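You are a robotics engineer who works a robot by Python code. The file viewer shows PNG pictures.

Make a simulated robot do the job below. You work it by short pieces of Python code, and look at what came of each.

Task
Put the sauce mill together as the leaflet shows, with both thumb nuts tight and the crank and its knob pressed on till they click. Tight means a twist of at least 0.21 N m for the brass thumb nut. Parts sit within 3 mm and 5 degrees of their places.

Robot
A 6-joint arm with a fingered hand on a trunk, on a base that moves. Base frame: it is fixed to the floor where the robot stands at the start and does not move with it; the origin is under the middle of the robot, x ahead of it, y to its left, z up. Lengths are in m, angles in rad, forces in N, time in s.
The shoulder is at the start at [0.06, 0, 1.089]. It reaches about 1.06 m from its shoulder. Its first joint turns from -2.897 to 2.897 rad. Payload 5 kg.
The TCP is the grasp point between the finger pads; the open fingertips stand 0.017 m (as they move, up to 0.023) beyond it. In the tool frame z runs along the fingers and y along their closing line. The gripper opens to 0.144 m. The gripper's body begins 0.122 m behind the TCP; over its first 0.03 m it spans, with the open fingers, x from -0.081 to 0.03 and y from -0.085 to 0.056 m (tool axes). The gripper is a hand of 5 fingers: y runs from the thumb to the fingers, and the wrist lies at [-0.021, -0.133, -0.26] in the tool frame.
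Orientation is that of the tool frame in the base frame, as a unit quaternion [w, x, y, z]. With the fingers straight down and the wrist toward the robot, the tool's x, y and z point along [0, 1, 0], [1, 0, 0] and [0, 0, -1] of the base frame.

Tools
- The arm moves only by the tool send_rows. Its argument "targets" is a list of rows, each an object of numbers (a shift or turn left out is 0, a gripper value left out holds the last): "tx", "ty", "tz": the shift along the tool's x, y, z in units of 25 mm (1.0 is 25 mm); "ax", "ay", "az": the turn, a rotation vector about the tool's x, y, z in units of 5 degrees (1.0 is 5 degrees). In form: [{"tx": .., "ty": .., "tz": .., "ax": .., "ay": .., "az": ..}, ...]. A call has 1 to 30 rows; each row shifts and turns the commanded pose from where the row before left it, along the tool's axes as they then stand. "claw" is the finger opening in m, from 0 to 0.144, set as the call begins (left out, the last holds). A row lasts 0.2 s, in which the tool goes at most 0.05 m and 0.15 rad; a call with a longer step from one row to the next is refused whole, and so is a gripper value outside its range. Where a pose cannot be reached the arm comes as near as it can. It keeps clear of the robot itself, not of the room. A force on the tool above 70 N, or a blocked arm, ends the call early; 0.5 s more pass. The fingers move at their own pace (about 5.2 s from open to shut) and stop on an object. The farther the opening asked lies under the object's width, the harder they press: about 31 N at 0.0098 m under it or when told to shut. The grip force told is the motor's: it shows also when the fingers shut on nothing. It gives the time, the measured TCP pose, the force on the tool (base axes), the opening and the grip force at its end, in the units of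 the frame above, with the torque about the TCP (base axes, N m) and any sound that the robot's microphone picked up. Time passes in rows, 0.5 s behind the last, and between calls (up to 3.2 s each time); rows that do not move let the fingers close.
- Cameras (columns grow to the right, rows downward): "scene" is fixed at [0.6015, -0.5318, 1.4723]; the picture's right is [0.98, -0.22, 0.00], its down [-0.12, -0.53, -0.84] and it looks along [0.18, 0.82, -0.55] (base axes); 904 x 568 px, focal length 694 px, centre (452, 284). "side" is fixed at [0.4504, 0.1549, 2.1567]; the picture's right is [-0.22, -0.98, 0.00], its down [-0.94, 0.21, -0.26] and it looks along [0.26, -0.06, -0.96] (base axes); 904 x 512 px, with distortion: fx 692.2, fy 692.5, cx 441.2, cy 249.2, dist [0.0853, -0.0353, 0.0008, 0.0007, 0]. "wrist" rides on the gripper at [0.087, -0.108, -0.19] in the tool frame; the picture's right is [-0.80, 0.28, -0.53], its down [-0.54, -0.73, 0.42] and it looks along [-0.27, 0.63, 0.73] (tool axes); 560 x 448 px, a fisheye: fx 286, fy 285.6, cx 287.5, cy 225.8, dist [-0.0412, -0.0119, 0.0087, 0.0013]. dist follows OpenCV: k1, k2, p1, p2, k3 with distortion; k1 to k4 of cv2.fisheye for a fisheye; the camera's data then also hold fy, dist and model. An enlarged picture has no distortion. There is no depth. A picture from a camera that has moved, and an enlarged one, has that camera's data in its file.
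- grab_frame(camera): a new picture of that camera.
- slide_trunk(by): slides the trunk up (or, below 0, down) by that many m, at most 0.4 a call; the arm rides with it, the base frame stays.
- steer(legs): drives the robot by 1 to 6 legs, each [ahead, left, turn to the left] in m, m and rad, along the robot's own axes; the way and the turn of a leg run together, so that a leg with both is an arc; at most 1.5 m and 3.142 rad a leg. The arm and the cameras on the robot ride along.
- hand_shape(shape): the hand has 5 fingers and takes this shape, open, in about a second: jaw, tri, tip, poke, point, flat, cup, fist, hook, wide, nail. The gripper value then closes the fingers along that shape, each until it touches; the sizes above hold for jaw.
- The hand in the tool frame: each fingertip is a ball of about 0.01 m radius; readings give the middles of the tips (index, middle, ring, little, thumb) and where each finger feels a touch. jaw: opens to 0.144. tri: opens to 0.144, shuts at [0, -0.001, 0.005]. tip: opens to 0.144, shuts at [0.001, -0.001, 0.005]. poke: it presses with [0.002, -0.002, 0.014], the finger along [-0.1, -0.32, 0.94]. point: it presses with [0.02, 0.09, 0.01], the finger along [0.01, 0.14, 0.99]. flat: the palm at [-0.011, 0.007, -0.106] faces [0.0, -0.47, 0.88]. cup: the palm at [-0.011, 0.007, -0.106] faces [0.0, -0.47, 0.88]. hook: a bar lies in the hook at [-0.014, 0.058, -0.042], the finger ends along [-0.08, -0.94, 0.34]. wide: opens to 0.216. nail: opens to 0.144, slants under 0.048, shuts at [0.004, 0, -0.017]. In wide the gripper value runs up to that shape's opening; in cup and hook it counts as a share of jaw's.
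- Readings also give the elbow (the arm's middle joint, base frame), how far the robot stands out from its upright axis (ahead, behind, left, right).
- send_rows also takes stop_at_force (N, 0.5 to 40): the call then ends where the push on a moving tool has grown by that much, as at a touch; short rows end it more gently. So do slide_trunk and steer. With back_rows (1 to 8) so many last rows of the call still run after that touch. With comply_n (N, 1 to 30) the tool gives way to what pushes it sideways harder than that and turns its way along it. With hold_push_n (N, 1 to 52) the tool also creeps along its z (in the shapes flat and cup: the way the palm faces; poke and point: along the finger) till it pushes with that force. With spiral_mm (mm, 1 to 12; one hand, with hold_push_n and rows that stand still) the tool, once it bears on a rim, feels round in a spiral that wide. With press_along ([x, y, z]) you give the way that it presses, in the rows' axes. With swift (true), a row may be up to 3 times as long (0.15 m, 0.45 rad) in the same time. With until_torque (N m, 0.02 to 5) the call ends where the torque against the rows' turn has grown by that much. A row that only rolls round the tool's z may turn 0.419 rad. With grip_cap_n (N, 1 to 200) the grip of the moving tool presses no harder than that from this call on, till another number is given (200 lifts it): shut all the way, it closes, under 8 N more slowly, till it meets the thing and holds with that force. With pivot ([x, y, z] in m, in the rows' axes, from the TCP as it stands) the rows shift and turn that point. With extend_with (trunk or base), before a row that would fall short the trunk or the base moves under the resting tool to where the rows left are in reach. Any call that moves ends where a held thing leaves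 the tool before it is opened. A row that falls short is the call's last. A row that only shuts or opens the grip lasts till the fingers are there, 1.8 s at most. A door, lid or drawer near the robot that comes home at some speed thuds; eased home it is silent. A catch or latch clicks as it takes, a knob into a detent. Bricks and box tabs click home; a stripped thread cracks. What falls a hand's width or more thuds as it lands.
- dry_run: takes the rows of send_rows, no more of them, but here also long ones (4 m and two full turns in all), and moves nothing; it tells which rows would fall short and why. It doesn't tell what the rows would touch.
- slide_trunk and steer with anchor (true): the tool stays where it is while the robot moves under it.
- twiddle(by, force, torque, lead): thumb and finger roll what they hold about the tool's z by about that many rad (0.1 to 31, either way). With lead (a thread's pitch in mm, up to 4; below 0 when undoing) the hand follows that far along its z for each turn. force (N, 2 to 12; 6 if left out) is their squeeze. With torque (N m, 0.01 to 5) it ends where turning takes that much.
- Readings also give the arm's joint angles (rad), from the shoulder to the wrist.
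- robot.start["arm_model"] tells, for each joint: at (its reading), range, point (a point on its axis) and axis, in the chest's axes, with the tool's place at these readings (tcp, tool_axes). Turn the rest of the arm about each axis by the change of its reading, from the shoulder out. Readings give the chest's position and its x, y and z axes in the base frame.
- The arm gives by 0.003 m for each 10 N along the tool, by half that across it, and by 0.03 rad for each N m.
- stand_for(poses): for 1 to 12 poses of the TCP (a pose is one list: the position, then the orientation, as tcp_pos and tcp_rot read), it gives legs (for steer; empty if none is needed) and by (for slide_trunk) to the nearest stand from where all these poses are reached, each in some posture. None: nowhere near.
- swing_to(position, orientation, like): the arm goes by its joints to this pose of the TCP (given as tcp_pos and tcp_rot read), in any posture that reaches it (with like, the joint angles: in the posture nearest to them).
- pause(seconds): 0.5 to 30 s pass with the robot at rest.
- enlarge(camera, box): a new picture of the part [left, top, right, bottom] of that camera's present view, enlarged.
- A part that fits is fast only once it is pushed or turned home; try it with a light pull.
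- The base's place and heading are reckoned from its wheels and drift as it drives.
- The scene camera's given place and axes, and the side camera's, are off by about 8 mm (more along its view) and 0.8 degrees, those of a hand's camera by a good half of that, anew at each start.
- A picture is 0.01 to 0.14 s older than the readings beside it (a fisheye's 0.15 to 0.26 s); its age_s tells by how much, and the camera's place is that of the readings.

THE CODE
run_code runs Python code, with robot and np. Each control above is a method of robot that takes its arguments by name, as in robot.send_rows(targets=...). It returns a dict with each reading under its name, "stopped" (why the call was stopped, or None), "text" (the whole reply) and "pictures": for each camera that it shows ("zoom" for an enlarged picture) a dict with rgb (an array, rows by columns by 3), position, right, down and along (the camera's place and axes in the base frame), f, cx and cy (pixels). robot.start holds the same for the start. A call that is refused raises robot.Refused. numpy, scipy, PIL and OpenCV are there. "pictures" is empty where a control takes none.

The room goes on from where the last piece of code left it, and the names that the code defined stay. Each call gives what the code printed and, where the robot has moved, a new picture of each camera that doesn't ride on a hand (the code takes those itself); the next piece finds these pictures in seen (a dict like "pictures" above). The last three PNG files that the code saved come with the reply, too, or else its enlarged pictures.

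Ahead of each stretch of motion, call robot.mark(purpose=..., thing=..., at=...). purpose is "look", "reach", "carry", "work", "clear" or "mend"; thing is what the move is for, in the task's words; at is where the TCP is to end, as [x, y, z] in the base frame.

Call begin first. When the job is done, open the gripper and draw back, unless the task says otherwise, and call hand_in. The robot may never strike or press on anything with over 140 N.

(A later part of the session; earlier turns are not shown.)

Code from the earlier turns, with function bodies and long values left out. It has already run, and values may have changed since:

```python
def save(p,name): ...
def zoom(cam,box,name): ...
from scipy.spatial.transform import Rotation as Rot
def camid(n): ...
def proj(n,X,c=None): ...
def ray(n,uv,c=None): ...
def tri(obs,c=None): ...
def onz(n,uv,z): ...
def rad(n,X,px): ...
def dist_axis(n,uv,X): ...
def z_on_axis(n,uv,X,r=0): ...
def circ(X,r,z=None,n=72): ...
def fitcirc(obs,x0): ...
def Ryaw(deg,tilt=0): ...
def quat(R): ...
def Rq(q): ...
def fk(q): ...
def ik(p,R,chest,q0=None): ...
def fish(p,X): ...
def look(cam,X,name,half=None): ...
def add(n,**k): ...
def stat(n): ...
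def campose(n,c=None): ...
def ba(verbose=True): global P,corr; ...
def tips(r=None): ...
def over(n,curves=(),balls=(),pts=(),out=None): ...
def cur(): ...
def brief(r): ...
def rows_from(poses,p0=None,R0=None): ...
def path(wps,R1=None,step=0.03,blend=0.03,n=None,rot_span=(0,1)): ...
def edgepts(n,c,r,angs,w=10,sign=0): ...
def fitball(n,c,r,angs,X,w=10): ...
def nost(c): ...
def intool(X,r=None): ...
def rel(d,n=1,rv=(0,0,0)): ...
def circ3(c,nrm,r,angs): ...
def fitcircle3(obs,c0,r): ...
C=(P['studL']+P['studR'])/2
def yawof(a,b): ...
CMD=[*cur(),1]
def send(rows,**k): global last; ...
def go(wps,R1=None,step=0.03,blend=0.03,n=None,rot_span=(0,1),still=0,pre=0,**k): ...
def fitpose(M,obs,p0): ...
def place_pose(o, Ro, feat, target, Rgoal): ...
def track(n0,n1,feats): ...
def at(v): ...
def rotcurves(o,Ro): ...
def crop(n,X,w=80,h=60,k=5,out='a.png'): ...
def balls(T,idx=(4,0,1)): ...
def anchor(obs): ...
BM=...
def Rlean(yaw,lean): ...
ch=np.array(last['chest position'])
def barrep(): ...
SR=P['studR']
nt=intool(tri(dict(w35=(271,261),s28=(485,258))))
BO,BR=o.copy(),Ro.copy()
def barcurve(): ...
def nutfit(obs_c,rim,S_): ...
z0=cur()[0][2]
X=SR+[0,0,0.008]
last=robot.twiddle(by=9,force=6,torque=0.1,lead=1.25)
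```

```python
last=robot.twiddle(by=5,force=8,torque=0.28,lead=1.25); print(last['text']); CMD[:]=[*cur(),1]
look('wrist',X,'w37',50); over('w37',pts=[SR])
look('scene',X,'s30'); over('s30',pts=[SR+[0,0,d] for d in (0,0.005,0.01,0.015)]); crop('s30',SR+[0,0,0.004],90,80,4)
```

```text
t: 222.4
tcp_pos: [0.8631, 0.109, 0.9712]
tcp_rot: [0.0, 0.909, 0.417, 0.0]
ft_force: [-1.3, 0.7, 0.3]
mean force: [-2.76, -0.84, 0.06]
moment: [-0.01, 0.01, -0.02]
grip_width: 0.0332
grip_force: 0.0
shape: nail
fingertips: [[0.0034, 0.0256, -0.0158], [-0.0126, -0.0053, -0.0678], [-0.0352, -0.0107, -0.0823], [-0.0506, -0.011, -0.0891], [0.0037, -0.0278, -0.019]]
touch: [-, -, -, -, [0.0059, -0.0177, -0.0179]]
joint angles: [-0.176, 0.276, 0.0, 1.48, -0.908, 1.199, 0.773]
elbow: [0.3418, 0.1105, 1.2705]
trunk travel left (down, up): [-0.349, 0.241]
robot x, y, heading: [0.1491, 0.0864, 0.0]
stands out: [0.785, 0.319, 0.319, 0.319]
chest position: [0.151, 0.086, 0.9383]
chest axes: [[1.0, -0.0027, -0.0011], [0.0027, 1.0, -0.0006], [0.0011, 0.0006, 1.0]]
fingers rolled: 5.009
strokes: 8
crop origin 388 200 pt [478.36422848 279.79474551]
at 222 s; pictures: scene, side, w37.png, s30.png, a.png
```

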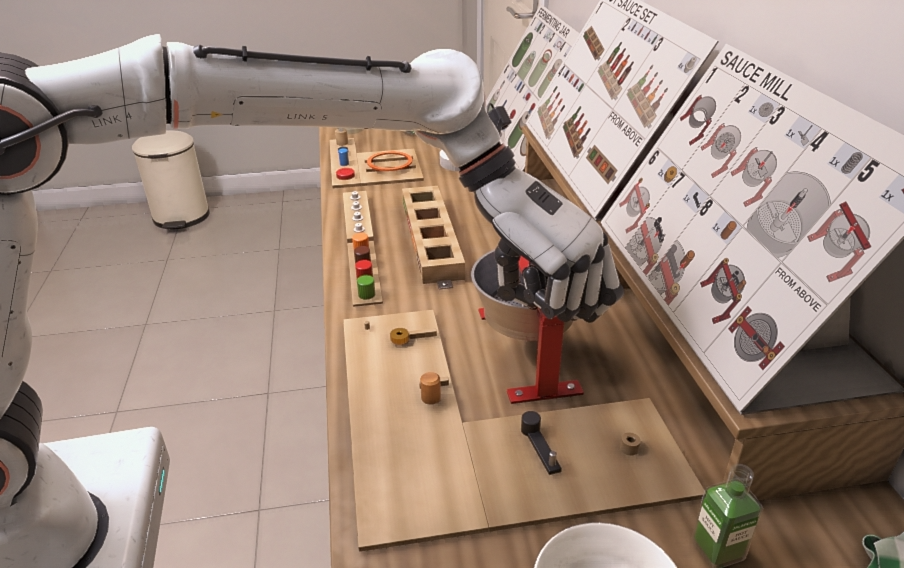

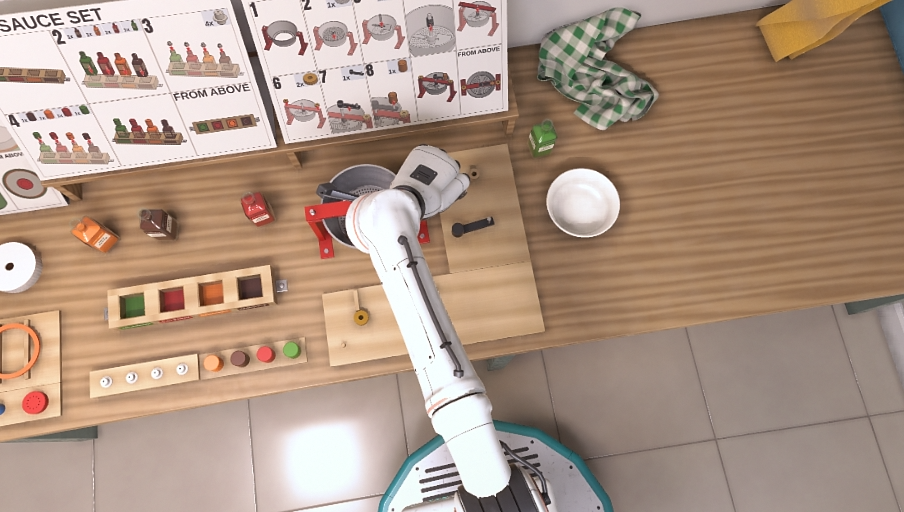

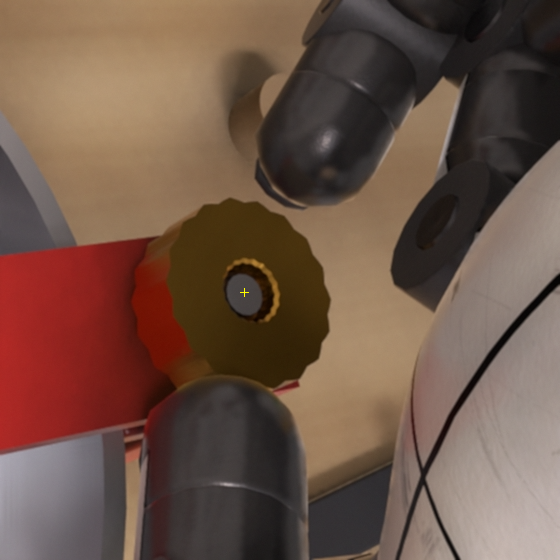

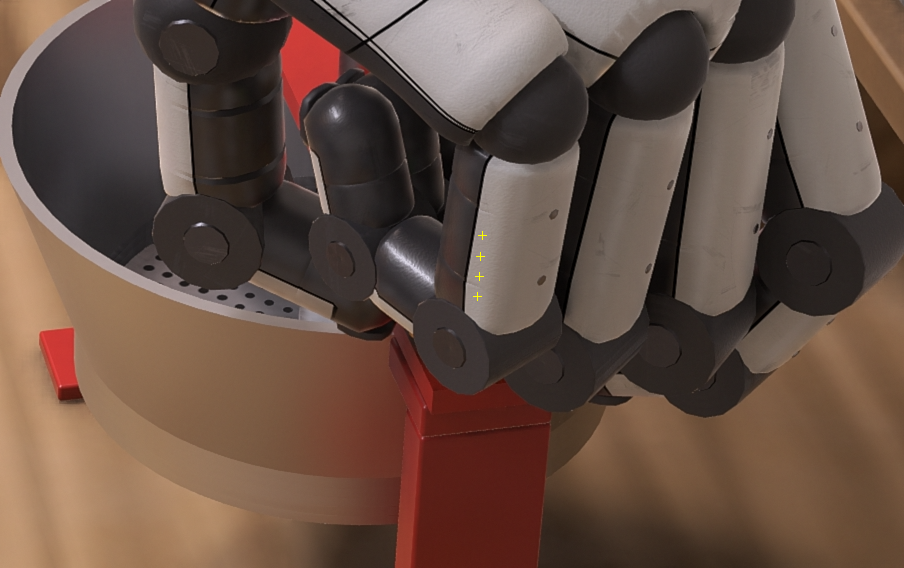

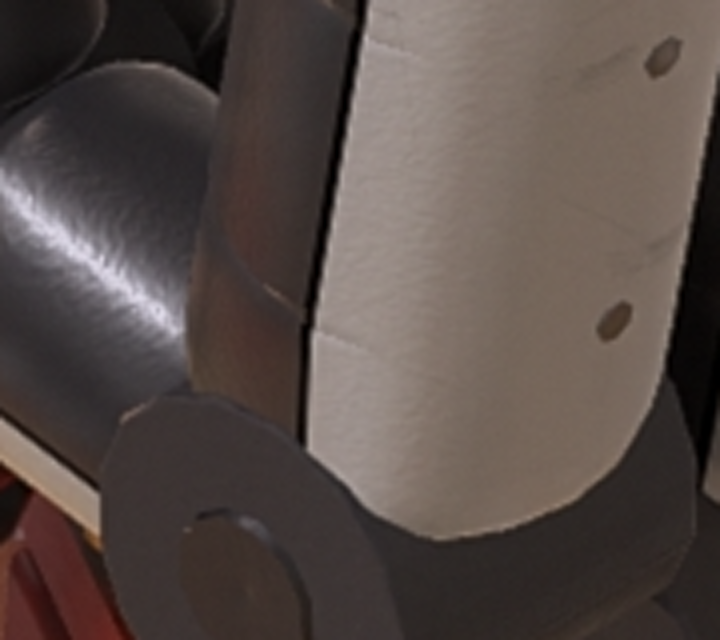

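```python
def yaw_now(): R=cur()[1]; return np.degrees(np.arctan2(R[1,1],R[0,1]))
def regrip_rows(S_,yaw1,z,cen=(0.0035,-0.0012),n=9):
    p,R=cur(); y0=yaw_now(); c0=intool(S_)[:2]; poses=[]
    w=np.minimum(np.minimum(np.arange(1,n+1),np.arange(n,0,-1)),2.); u=np.cumsum(w)/w.sum()
    for t in u:
        Rn=Ryaw(y0+(yaw1-y0)*t); c=c0+(np.array(cen)-c0)*min(1,t*4); q=S_-Rn@[c[0],c[1],0]; q[2]=p[2]+(z-p[2])*t+0.0015*np.sin(np.pi*t); poses.append((q,Rn))
    return rows_from(poses,p,R)
print(intool(SR),yaw_now())
send(regrip_rows(SR,17,0.9718),claw=0.038,grip_cap_n=200)
T=tips(); print(intool(SR))
look('wrist',X,'w37',50); over('w37',pts=[SR],balls=balls(T,(0,4)))
look('scene',X,'s30'); over('s30',pts=[SR+[0,0,d] for d in (0,0.005,0.01,0.015)]); crop('s30',SR-[0,0,0.004],110,80,4)
```

```text
[ 0.00676962 -0.00548105 -0.01679052] -40.713809563706896
t: 224.7 | tcp_pos: [0.8643, 0.1141, 0.972] | tcp_rot: [0.0, 0.595, 0.804, 0.0] | ft_force: [0.3, 0.4, 0.8] | moment: [-0.01, -0.04, 0.0] | grip_width: 0.036 | grip_force: 0.1 | joint angles: [0.054, 0.243, 0.0, 1.522, 0.059, 0.913, -0.744] | joints allow a turn about the tool's z of: [2.094, -1.396] | tips [0.003, 0.0287, -0.0158] [0.0017, -0.0298, -0.0176] | stopped: None
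[ 0.00372332  0.0001562  -0.01599052]
crop origin 366 232 pt [475.80954906 311.81224866]
at 225 s; pictures: scene, side, w37.png, s30.png, a.png
```

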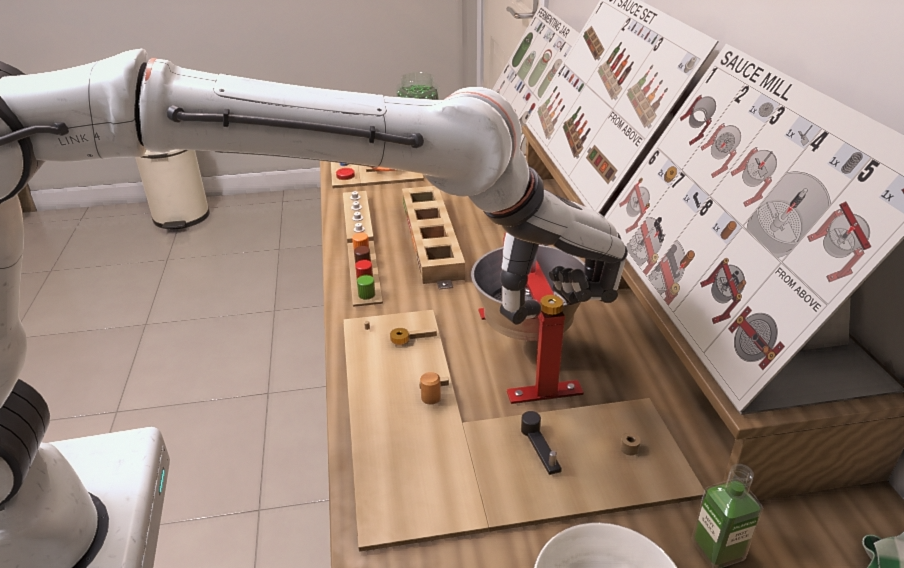

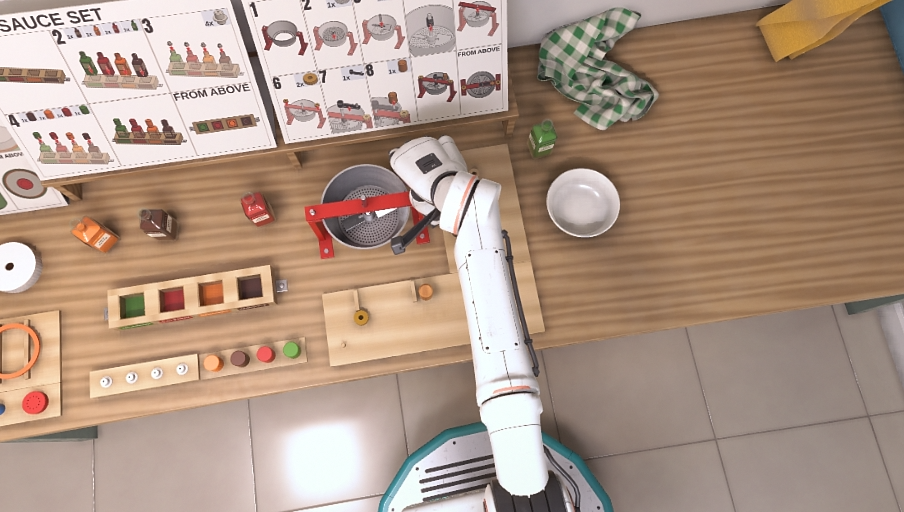

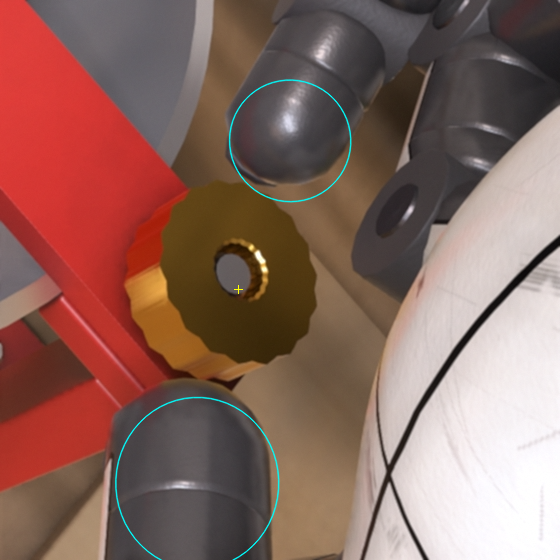

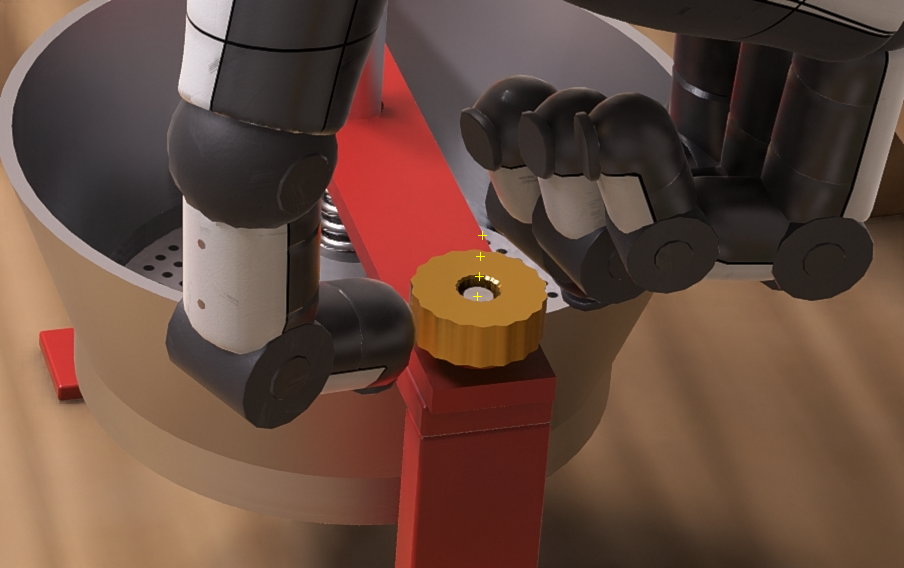

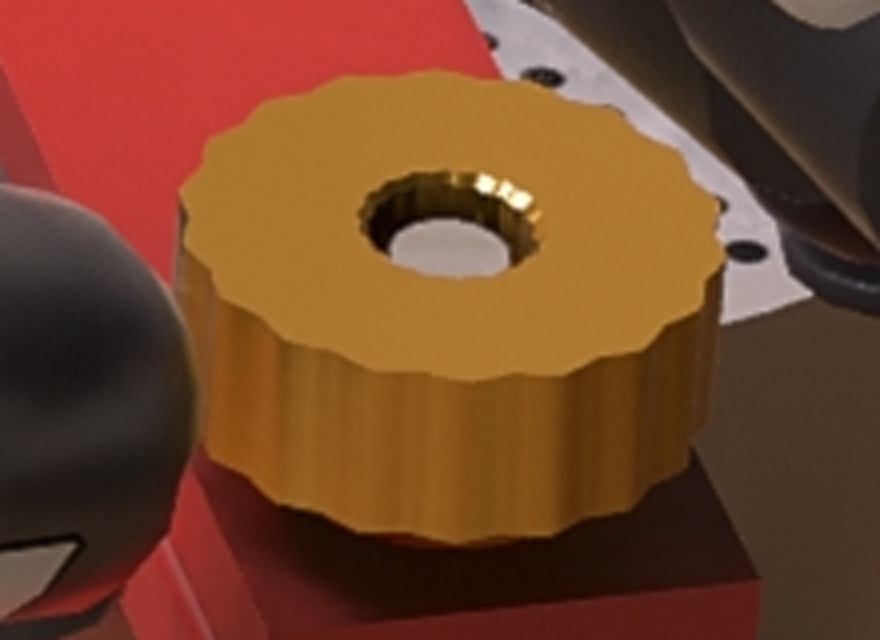

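```python
def torque_about(S_,r=None):
    r=r or last; F=np.array(r.get('mean force',r['ft_force'])); return r['moment'][2]+np.cross(np.array(r['tcp_pos'])-S_,F)[2]
send([{}],claw=0.0,grip_cap_n=24); print(torque_about(SR))
PV=[0.0037,-0.0005,-0.016]
def turn(deg,S_,n=None,ut=0.3):
    n=n or int(np.ceil(deg/2.5)); send([dict(az=deg/5/n)]*n+[{}]*2,pivot=PV,until_torque=ut); print('yaw',round(yaw_now(),1),'torque',round(torque_about(S_),3))
turn(15,SR)
T=tips()
look('wrist',X,'w37',50); over('w37',pts=[SR],balls=balls(T,(0,4)))
look('scene',X,'s31'); crop('s31',SR-[0,0,0.004],110,80,4)
```

```text
t: 226.2 | tcp_pos: [0.8649, 0.1134, 0.9723] | tcp_rot: [0.0, 0.596, 0.803, 0.0] | ft_force: [1.8, -0.6, -0.4] | mean force: [1.2, 0.16, -0.06] | moment: [0.0, 0.06, -0.07] | grip_width: 0.0224 | grip_force: 24.4 | touch: [[0.005, 0.0132, -0.0167], -, -, -, [0.0021, -0.0143, -0.0165]] | joint angles: [0.054, 0.243, 0.0, 1.522, 0.058, 0.913, -0.74] | joints allow a turn about the tool's z of: [2.094, -1.396] | tips [0.0044, 0.0202, -0.0161] [0.0036, -0.0217, -0.0183] | stopped: None
-0.06458610691142873
t: 228.3 | tcp_pos: [0.8634, 0.116, 0.9716] | tcp_rot: [-0.002, 0.694, 0.72, -0.002] | ft_force: [2.8, 1.1, 0.5] | mean force: [3.57, 0.81, 0.14] | moment: [-0.01, 0.11, 0.22] | grip_width: 0.0212 | grip_force: 23.8 | touch: [[0.0031, 0.0127, -0.0164], -, -, -, [0.0003, -0.0139, -0.0176]] | joint angles: [-0.01, 0.208, 0.0, 1.566, -0.194, 0.843, -0.265] | joints allow a turn about the tool's z of: [1.92, -1.745] | tips [0.0044, 0.0202, -0.0161] [0.0002, -0.0222, -0.0199] | stopped: None
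yaw 2.1 torque 0.226
crop origin 366 232 pt [475.80954906 311.81224866]
at 228 s; pictures: scene, side, w37.png, s31.png, a.png
```

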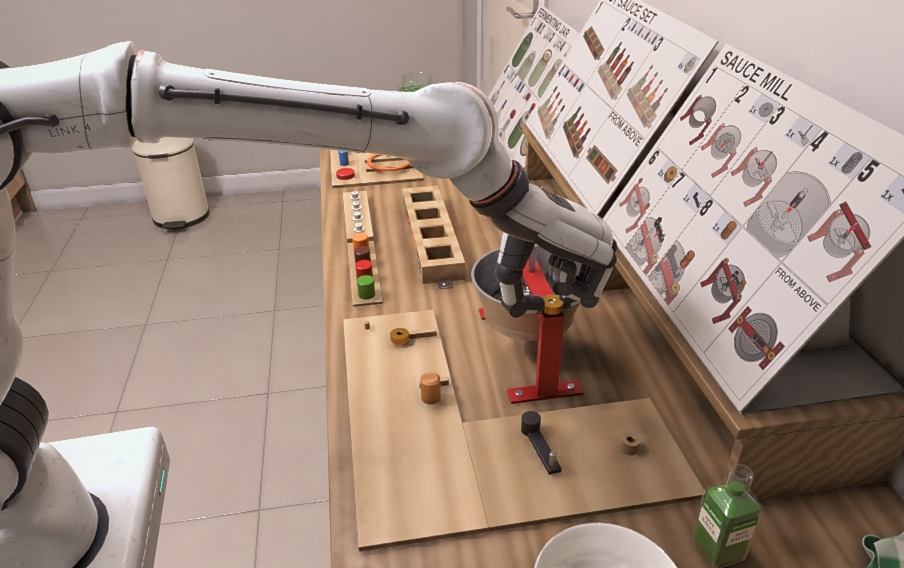

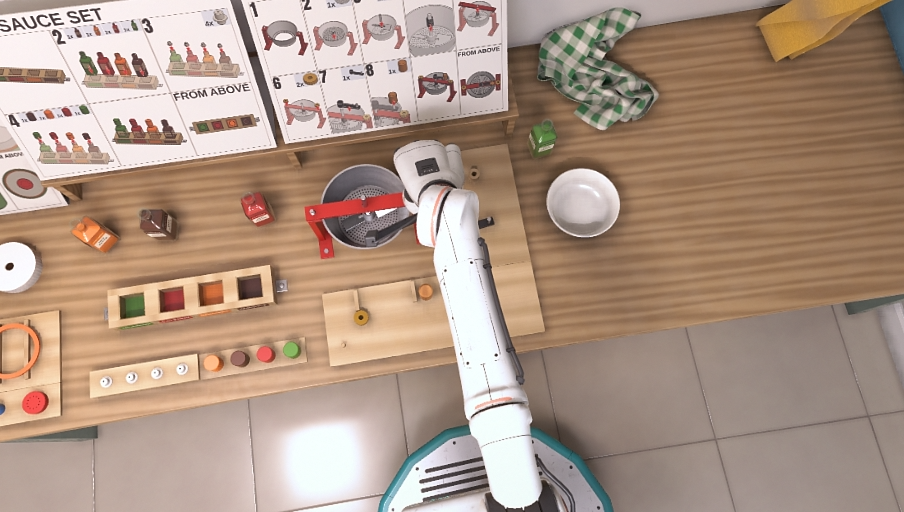

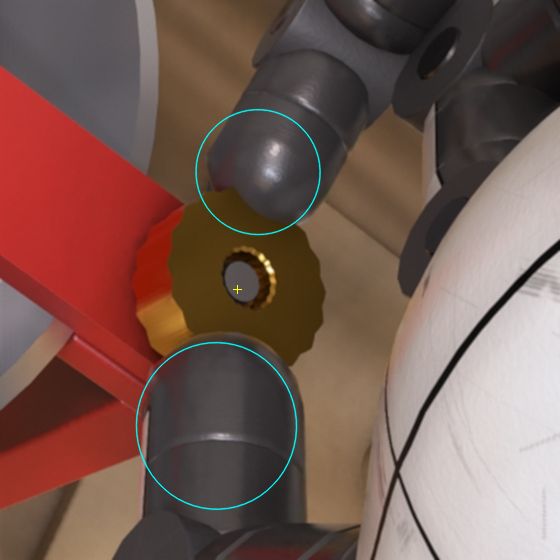

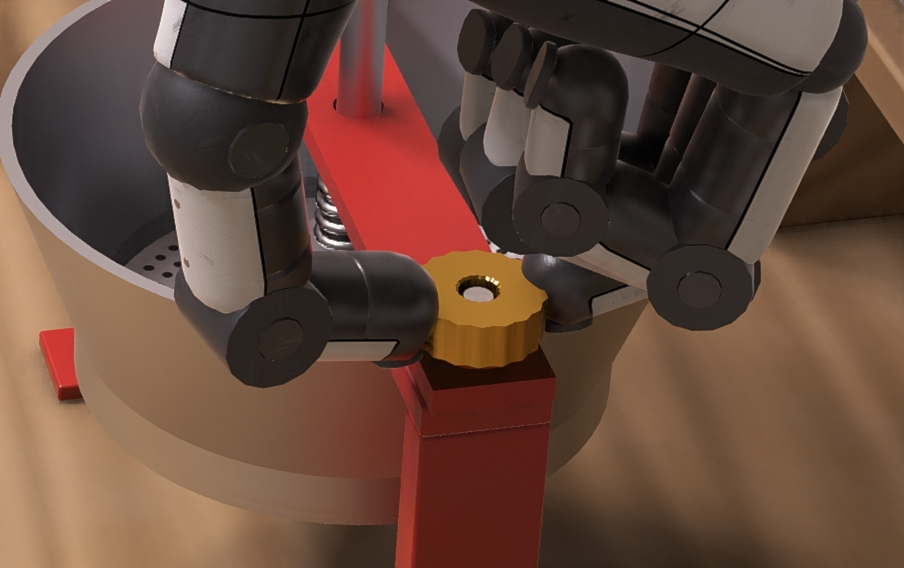

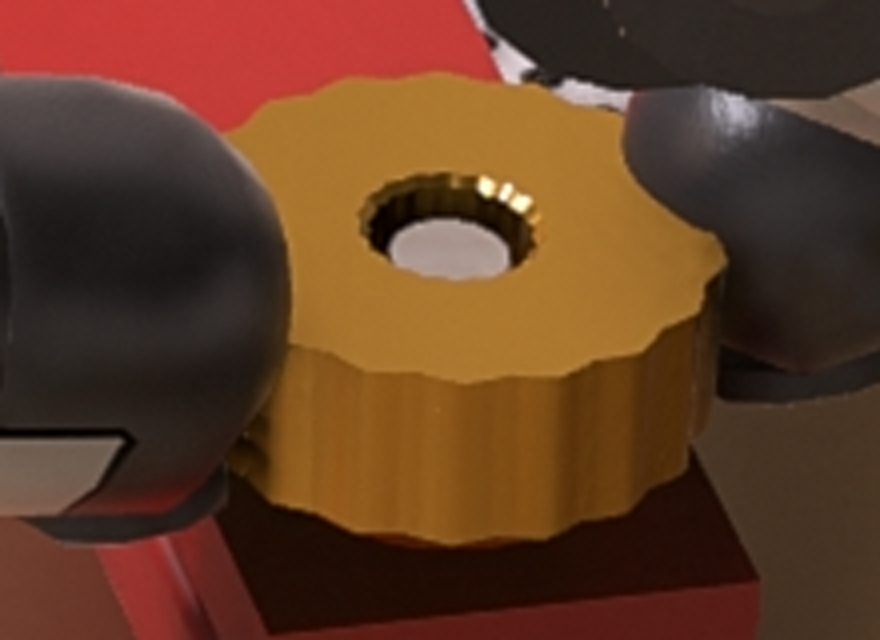

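```python
turn(7.5,SR,ut=0.12)
def tq(S_,n=2):
    global last
    v=[torque_about(S_)]
    for i in range(n):
        last=robot.pause(seconds=0.5); v.append(torque_about(S_))
    print('torques',np.round(v,3),last.get('touch'))
tq(SR)
T=tips()
look('wrist',X,'w37',50); over('w37',pts=[SR],balls=balls(T,(0,4)))
look('scene',X,'s31'); crop('s31',SR-[0,0,0.004],110,80,4)
```

```text
t: 229.4 | tcp_pos: [0.8629, 0.1159, 0.9718] | tcp_rot: [0.0, 0.737, 0.675, -0.003] | ft_force: [5.9, 1.8, 0.3] | mean force: [5.99, 2.51, 0.07] | moment: [-0.03, 0.11, 0.26] | grip_width: 0.0212 | grip_force: 24.1 | touch: [[0.0022, 0.0127, -0.0165], -, -, -, [0.0021, -0.0139, -0.0173]] | joint angles: [-0.042, 0.201, 0.0, 1.574, -0.335, 0.85, -0.038] | joints allow a turn about the tool's z of: [1.745, -1.745] | tips [0.0044, 0.0202, -0.0161] [0.0011, -0.0222, -0.0191] | stopped: None
yaw -5.0 torque 0.27
torques [0.27  0.306 0.274] [[0.0029, 0.0148, -0.0155], None, None, None, [0.0033, -0.0141, -0.0173]]
crop origin 366 232 pt [475.80954906 311.81224866]
at 230 s; pictures: scene, side, w37.png, s31.png, a.png
```

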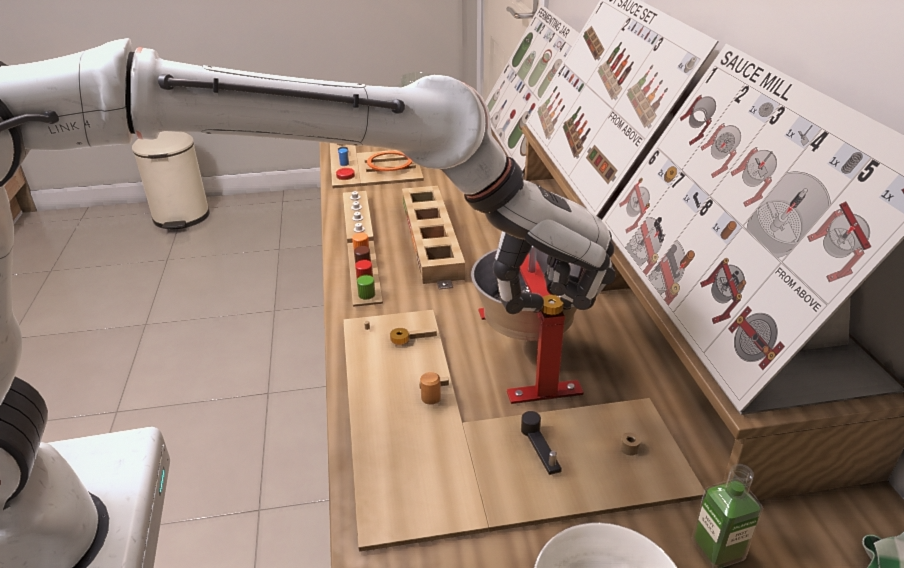

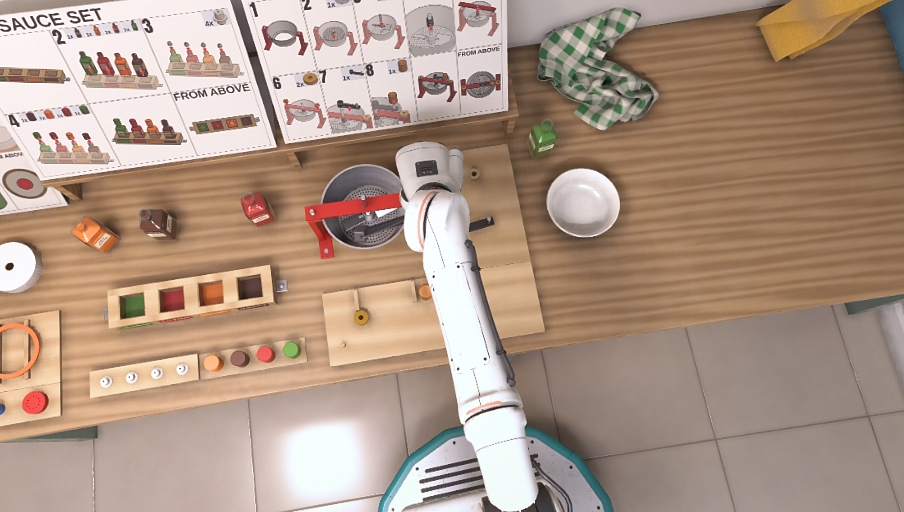

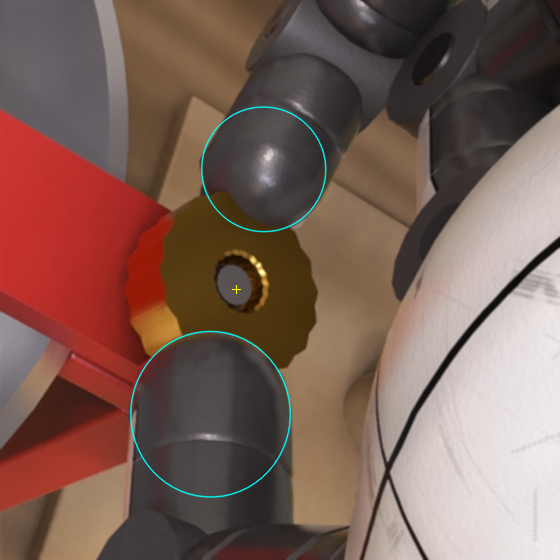

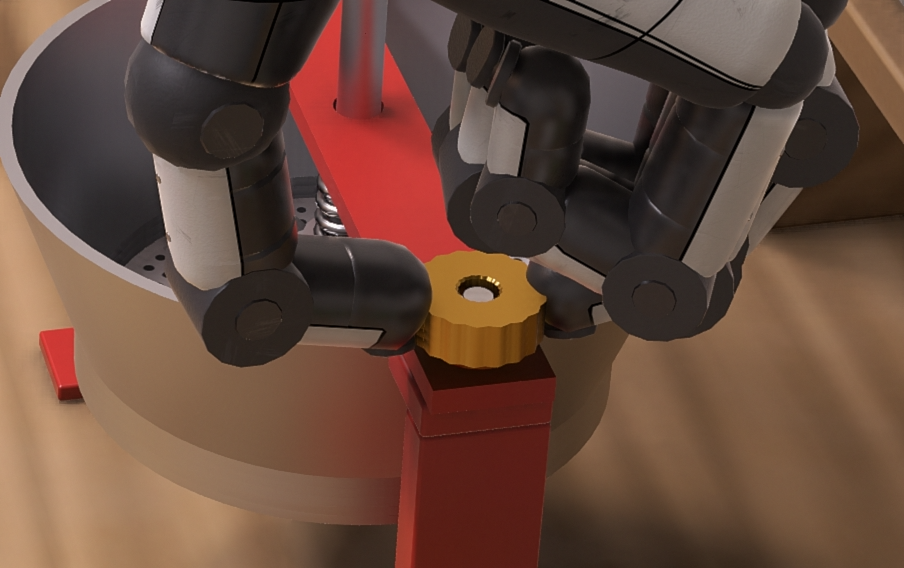

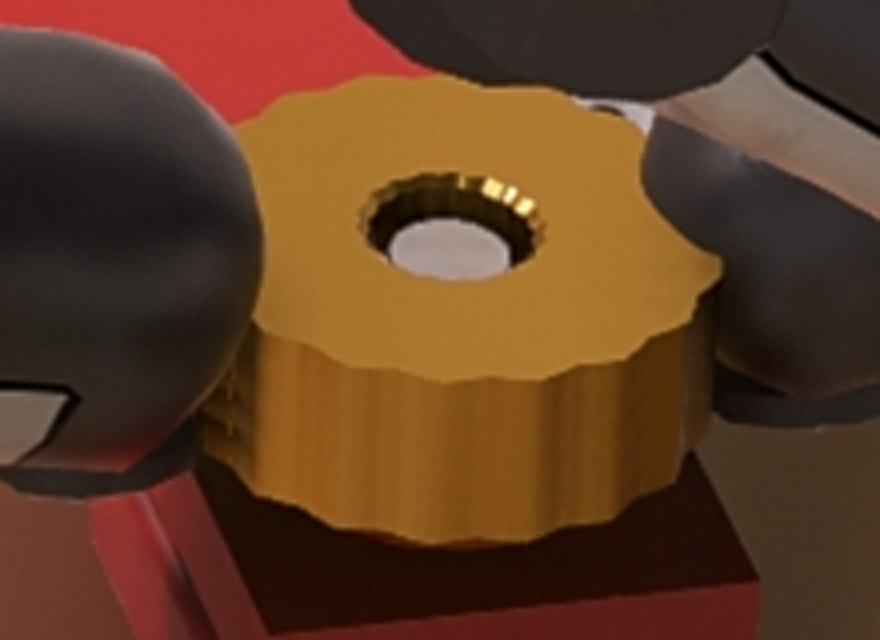

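```python
print('strip',onz('t2',(214,200),0.856),onz('t2',(199,90),0.856))
p=cur()[0]; robot.mark(purpose='clear',thing='thumb nut',at=[p[0],p[1],1.03])
send([{}],claw=0.04,grip_cap_n=200)
CMD[:]=[*cur(),1]
N=P['nut1']; R1=Ryaw(48); q=N-R1@[0.0035,-0.001,0]; q[2]=0.875
print(ik(q-[0,0,0.03],R1,ch,last['joint angles']))
robot.mark(purpose='reach',thing='thumb nut',at=[q[0],q[1],0.843])
go([[p[0],p[1],1.035],[0.74,0.16,1.035],[q[0],q[1],1.0],q],R1,step=0.03,blend=0.04,still=2,rot_span=(0.2,0.85))
T=tips(); print(intool(N))
look('wrist',N+[0,0,0.015],'w35',55); over('w35',balls=balls(T,(0,4)),pts=[N])
look('scene',N+[0,0,0.015],'s28'); over('s28',balls=balls(T,(0,4)),pts=[N])
look('side',[C[0],C[1],0.98],'t11')
```

```text
strip [0.70704586 0.26720006 0.856     ] [0.74514339 0.26541567 0.856     ]
t: 232.8 | tcp_pos: [0.8638, 0.1151, 0.9722] | tcp_rot: [-0.002, 0.734, 0.679, -0.004] | ft_force: [0.2, -0.8, 0.0] | mean force: [0.8, -0.01, 0.29] | moment: [-0.01, 0.02, 0.0] | grip_width: 0.0394 | grip_force: 0.0 | joint angles: [-0.038, 0.206, 0.0, 1.566, -0.328, 0.859, -0.056] | joints allow a turn about the tool's z of: [1.745, -1.745] | tips [0.0029, 0.0304, -0.016] [0.0018, -0.0309, -0.0187] | stopped: None
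(array([-0.15,  0.03,  2.11,  0.55,  0.71, -1.39]), np.float64(0.0))
t: 237.3 | tcp_pos: [0.6975, 0.2672, 0.8716] | tcp_rot: [0.003, 0.369, 0.93, 0.003] | ft_force: [0.4, -0.4, 0.6] | mean force: [0.25, 0.02, 0.21] | moment: [0.02, -0.02, 0.03] | grip_width: 0.0394 | grip_force: 0.0 | joint angles: [-0.168, -0.007, 0.0, 2.075, 0.475, 0.737, -1.3] | joints allow a turn about the tool's z of: [0.175, -1.571] | tips [0.0029, 0.0304, -0.016] [0.0018, -0.0309, -0.0187] | stopped: None
[ 0.00265639 -0.0071388   0.00915412]
at 237 s; pictures: scene, side, w35.png, s28.png, t11.png
```

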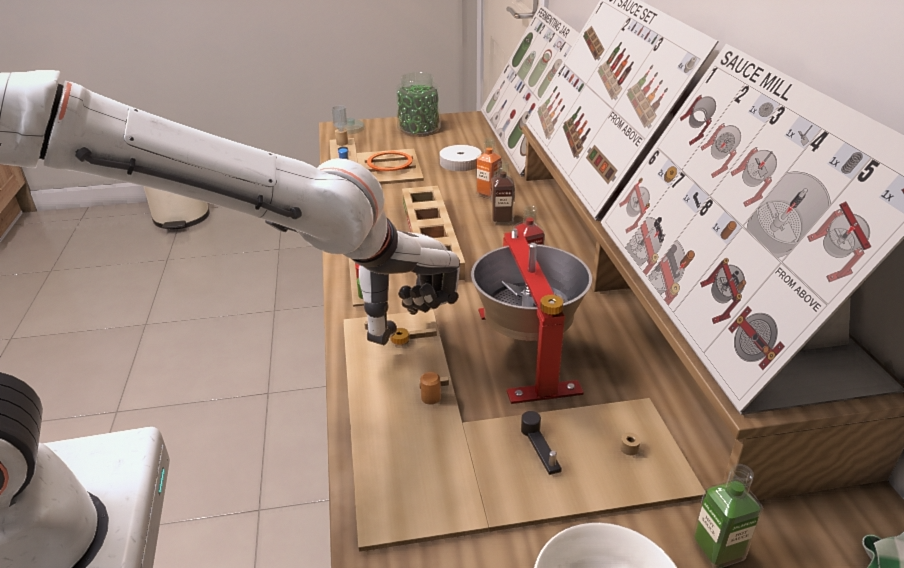

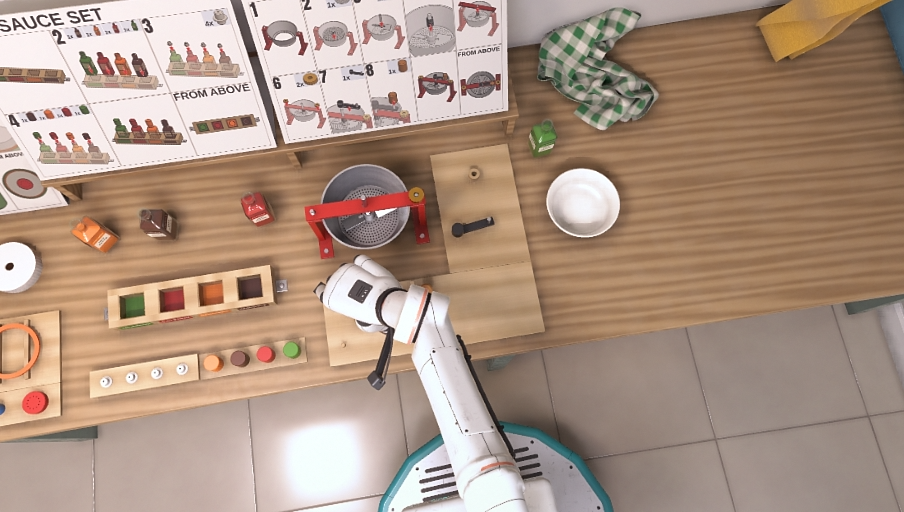

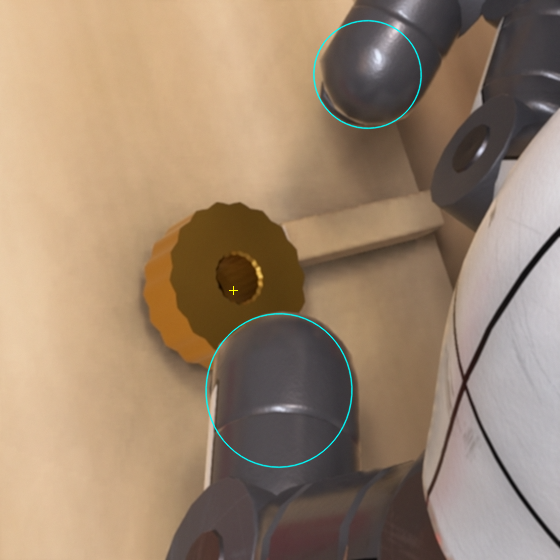

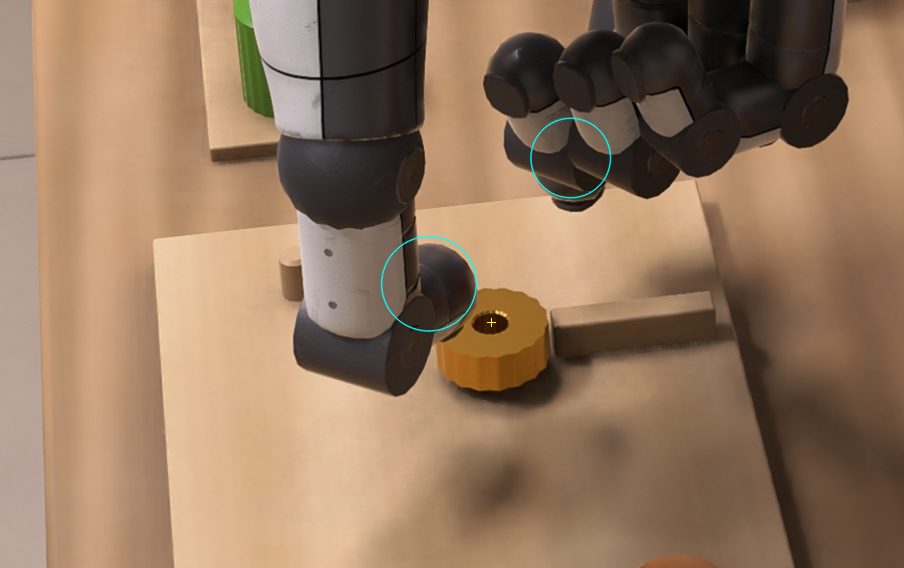

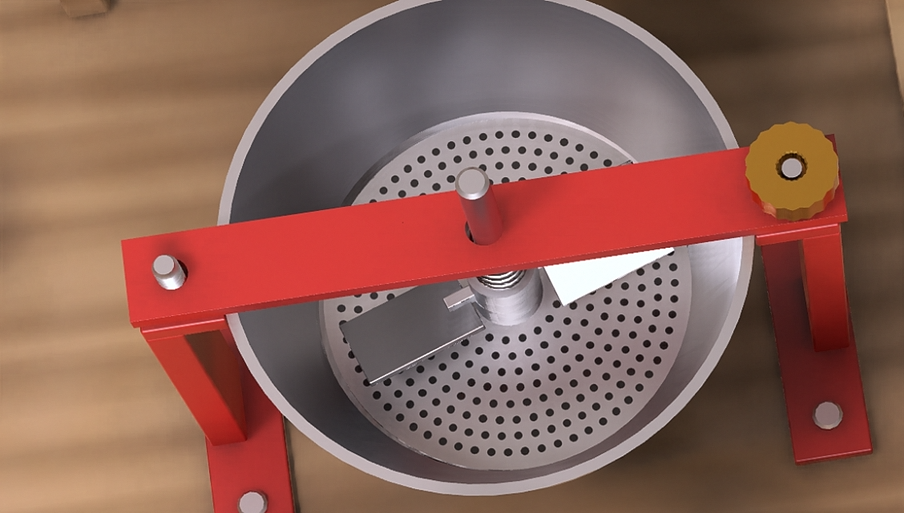

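```python
p,R=cur(); d=R@[-0.0003,-0.004,0]; rv=Rot.from_matrix(Ryaw(yaw_now())@R.T).as_rotvec()
send(rel([d[0],d[1],-0.01],3,rv=rv)+rel([0,0,-0.013],3)+rel([0,0,-0.009],9),stop_at_force=2.5)
T=tips(); print(intool(N))
look('wrist',N+[0,0,0.0],'w35',55); over('w35',balls=balls(T,(0,4)),pts=[N])
```

```text
t: 240.6 | tcp_pos: [0.6948, 0.2627, 0.8434] | tcp_rot: [0.002, 0.369, 0.929, -0.002] | ft_force: [0.3, -0.5, 1.9] | moment: [0.05, -0.1, -0.02] | grip_width: 0.0396 | grip_force: 0.1 | touch: [[0.0074, 0.0244, -0.0049], -, -, -, -] | joint angles: [-0.162, 0.021, 0.0, 2.121, 0.546, 0.675, -1.358] | joints allow a turn about the tool's z of: [0.175, -1.571] | tips [0.0029, 0.0304, -0.016] [0.0018, -0.0309, -0.0187] | stopped: None
[ 0.00364515 -0.0019856  -0.0189965 ]
at 241 s; pictures: scene, side, w35.png
```

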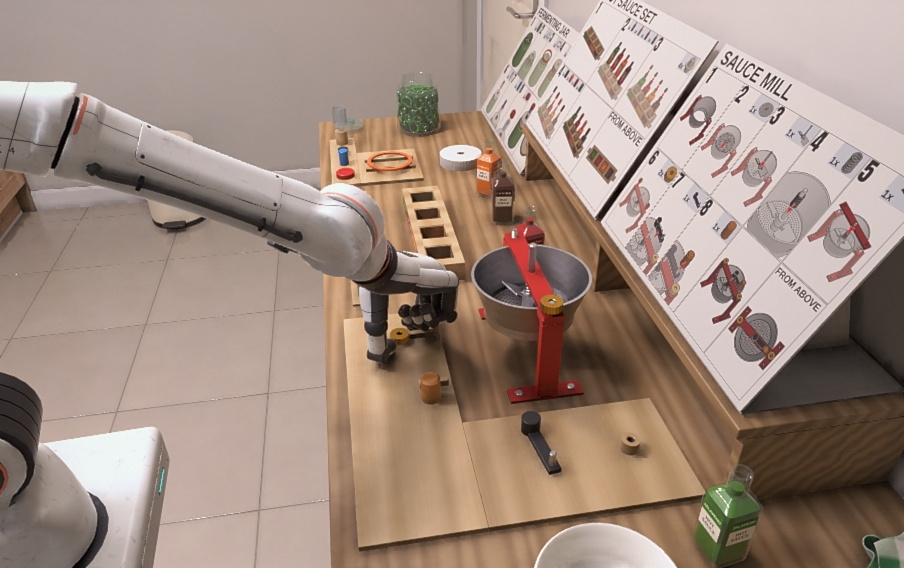

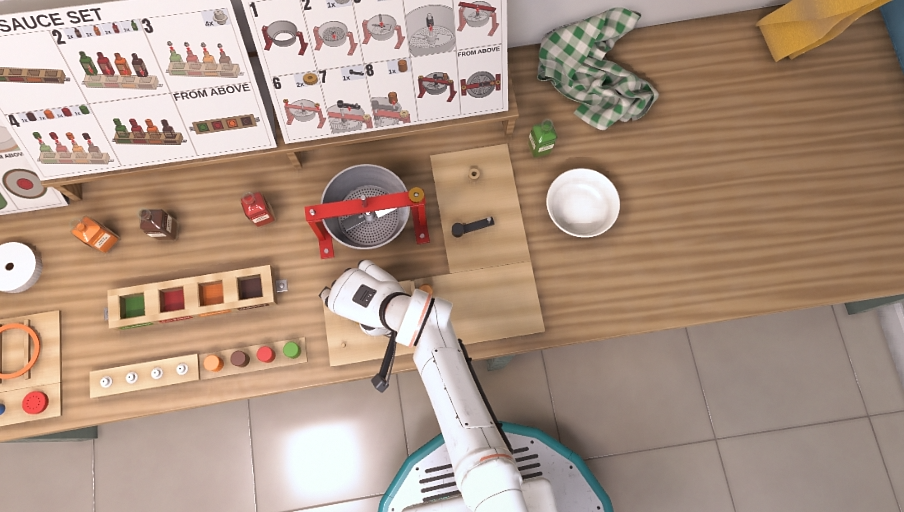

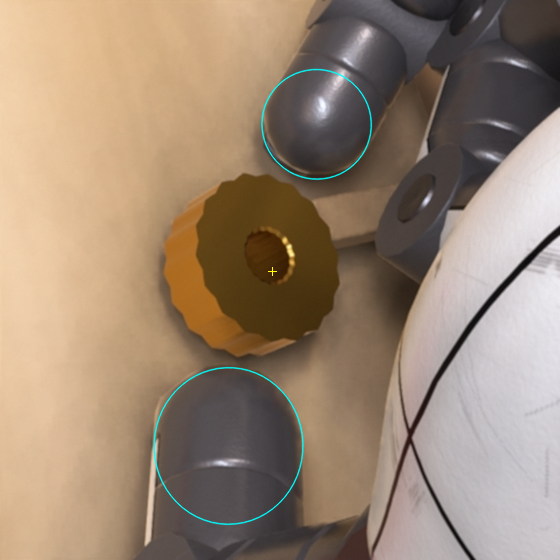

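```python
d=cur()[1]@[0.0023,0.0005,0]
send(rel([d[0],d[1],0.0003],1)+[{}]*4,claw=0.0,grip_cap_n=6)
SL=P['studL']
if last.get('touch') and last['touch'][0] and last['touch'][4]:
    R1=Ryaw(17); q=SL+[0,0,0.0143+0.007]-R1@nt; p=cur()[0]
    robot.mark(purpose='carry',thing='thumb nut',at=[q[0],q[1],0.975])
    go([[p[0],p[1],1.02],[q[0],q[1],1.02],q],R1,step=0.025,blend=0.03,still=2,rot_span=(0.15,0.85))
    X=at(nt)
    look('wrist',X-[0,0,0.012],'w38',50); over('w38',pts=[SL],curves=[barcurve()])
    look('scene',X-[0,0,0.01],'s32'); over('s32',pts=[SL])
```

```text
t: 242.1 | tcp_pos: [0.6924, 0.264, 0.8412] | tcp_rot: [0.002, 0.369, 0.929, -0.002] | ft_force: [-0.1, 0.8, 1.5] | mean force: [0.34, 0.66, 1.67] | moment: [0.05, 0.0, 0.01] | grip_width: 0.0238 | grip_force: 2.9 | touch: [[0.003, 0.0132, -0.0154], -, -, -, [0.004, -0.0148, -0.0179]] | joint angles: [-0.168, 0.021, 0.0, 2.122, 0.545, 0.672, -1.353] | joints allow a turn about the tool's z of: [0.175, -1.571] | tips [0.0035, 0.0202, -0.0157] [0.0036, -0.0245, -0.0178] | stopped: None
t: 246.5 | tcp_pos: [0.8763, 0.3011, 0.9892] | tcp_rot: [-0.003, 0.596, 0.803, -0.002] | ft_force: [0.1, 0.6, -0.6] | mean force: [-0.06, -0.01, -0.68] | moment: [0.04, -0.02, -0.01] | grip_width: 0.0212 | grip_force: 3.1 | touch: [[0.0034, 0.0116, -0.0162], -, -, -, [0.004, -0.015, -0.0176]] | joint angles: [-0.279, 0.34, 0.0, 1.347, -0.236, 0.948, -0.274] | joints allow a turn about the tool's z of: [1.571, -1.222] | tips [0.0035, 0.0202, -0.0157] [0.0028, -0.0244, -0.0185] | stopped: None
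at 247 s; pictures: scene, side, w38.png, s32.png
```

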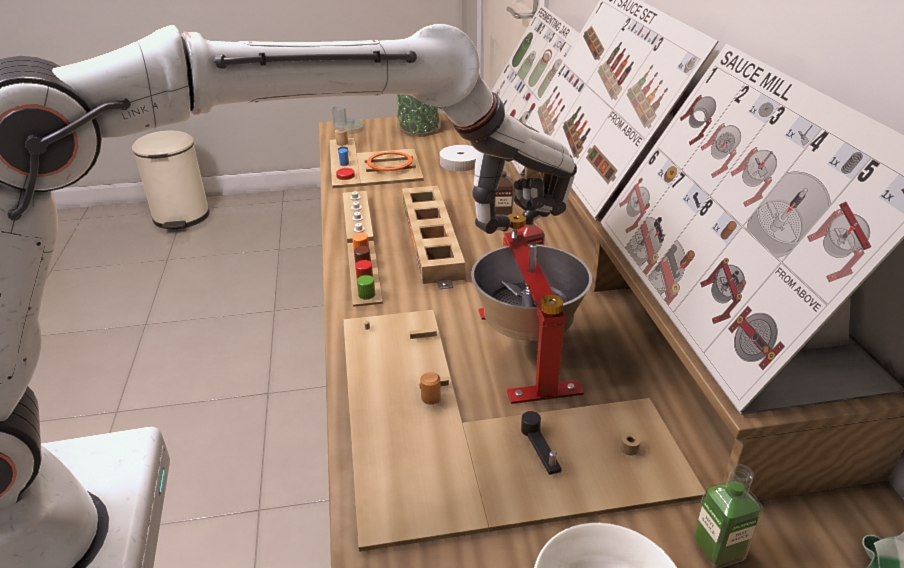

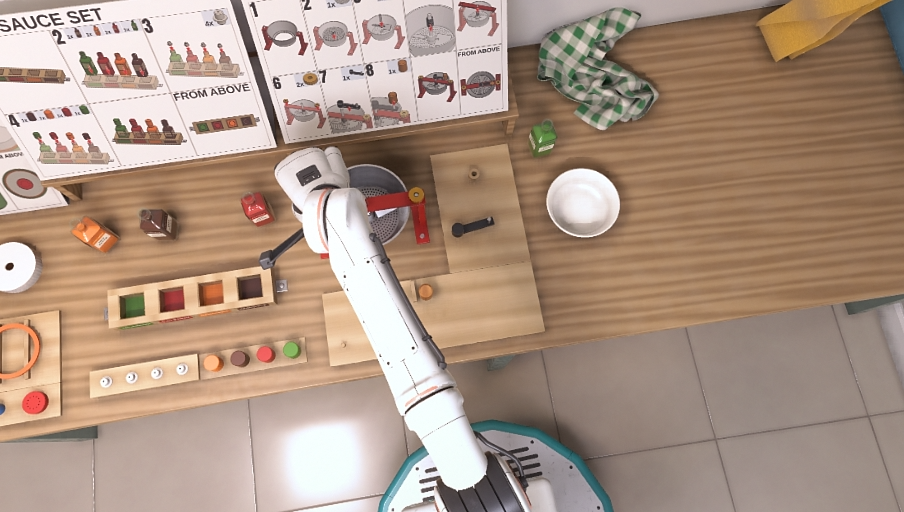

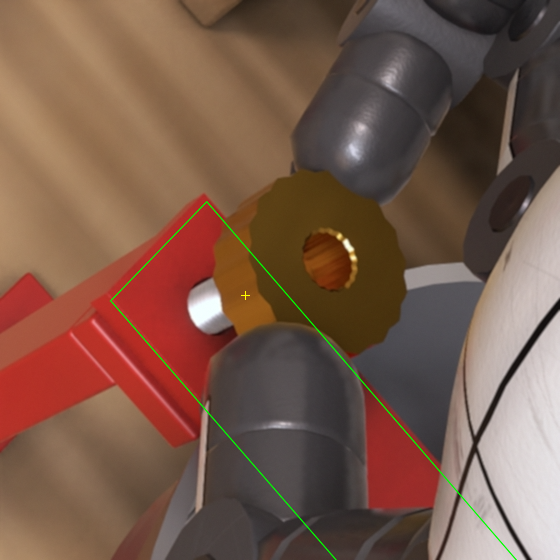

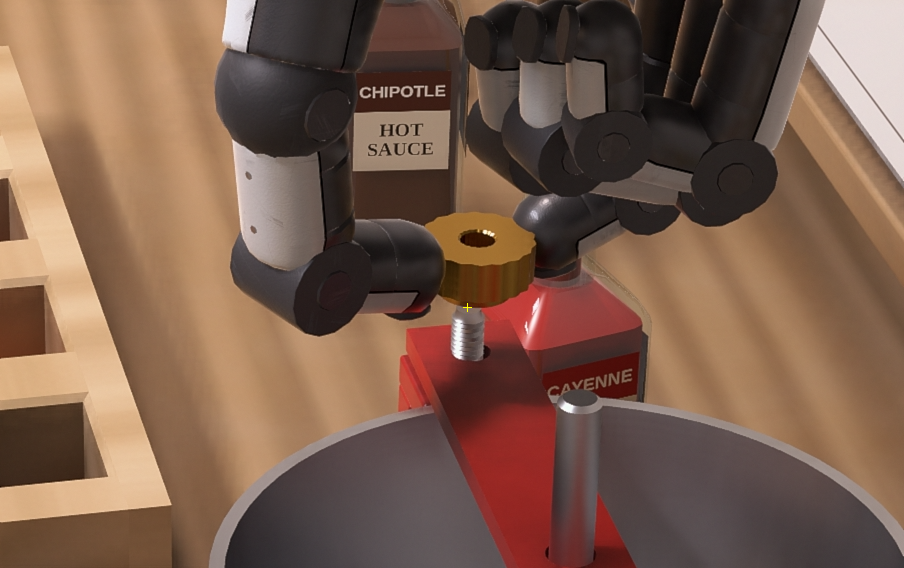

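```python
anchor([('w38',SL-[0,0,0.0117],(209.5,309)),('w38',BO+BR@BM['Lf'],(205,195)),('w38',BO+BR@BM['Ln'],(109,293))])
a,x=nutfit(dict(w38=(331,259),s32=(478,238.5)),[('w38',u) for u in [(250,251),(312,168),(406,271),(380,344),(263,192),(399,236),(269,317),(288,175)]]+[('s32',u) for u in [(536,242),(475,266),(477,212),(425,226),(520,259),(520,222)]],SL)
cv=[circ3(x[:3]-d*np.array([x[3],x[4],1]),[x[3],x[4],1],0.0138,np.arange(0,361,10)) for d in (0,0.0096)]+[circ(SL,0.004,0.9762),circ(SL,0.004,0.987),barcurve()]
over('w38',curves=cv); over('s32',curves=cv)
```

```text
anchor [ 0.   0.9  0.3 -0.6  0.1  0.1] [-1.7 -1.   0.9  0.2  0.7  0.9]
hole [ 1.2 -2.5 20. ] rim [ 1.1 -2.5 19.9] tilt [0.2 0.2] [-0.2  0.3 -0.   0.1  0.3  0.3  0.6 -0.   0.1 -0.  -0.   0.1  0.1 -0.2]
at 247 s; pictures: w38.png, s32.png
```

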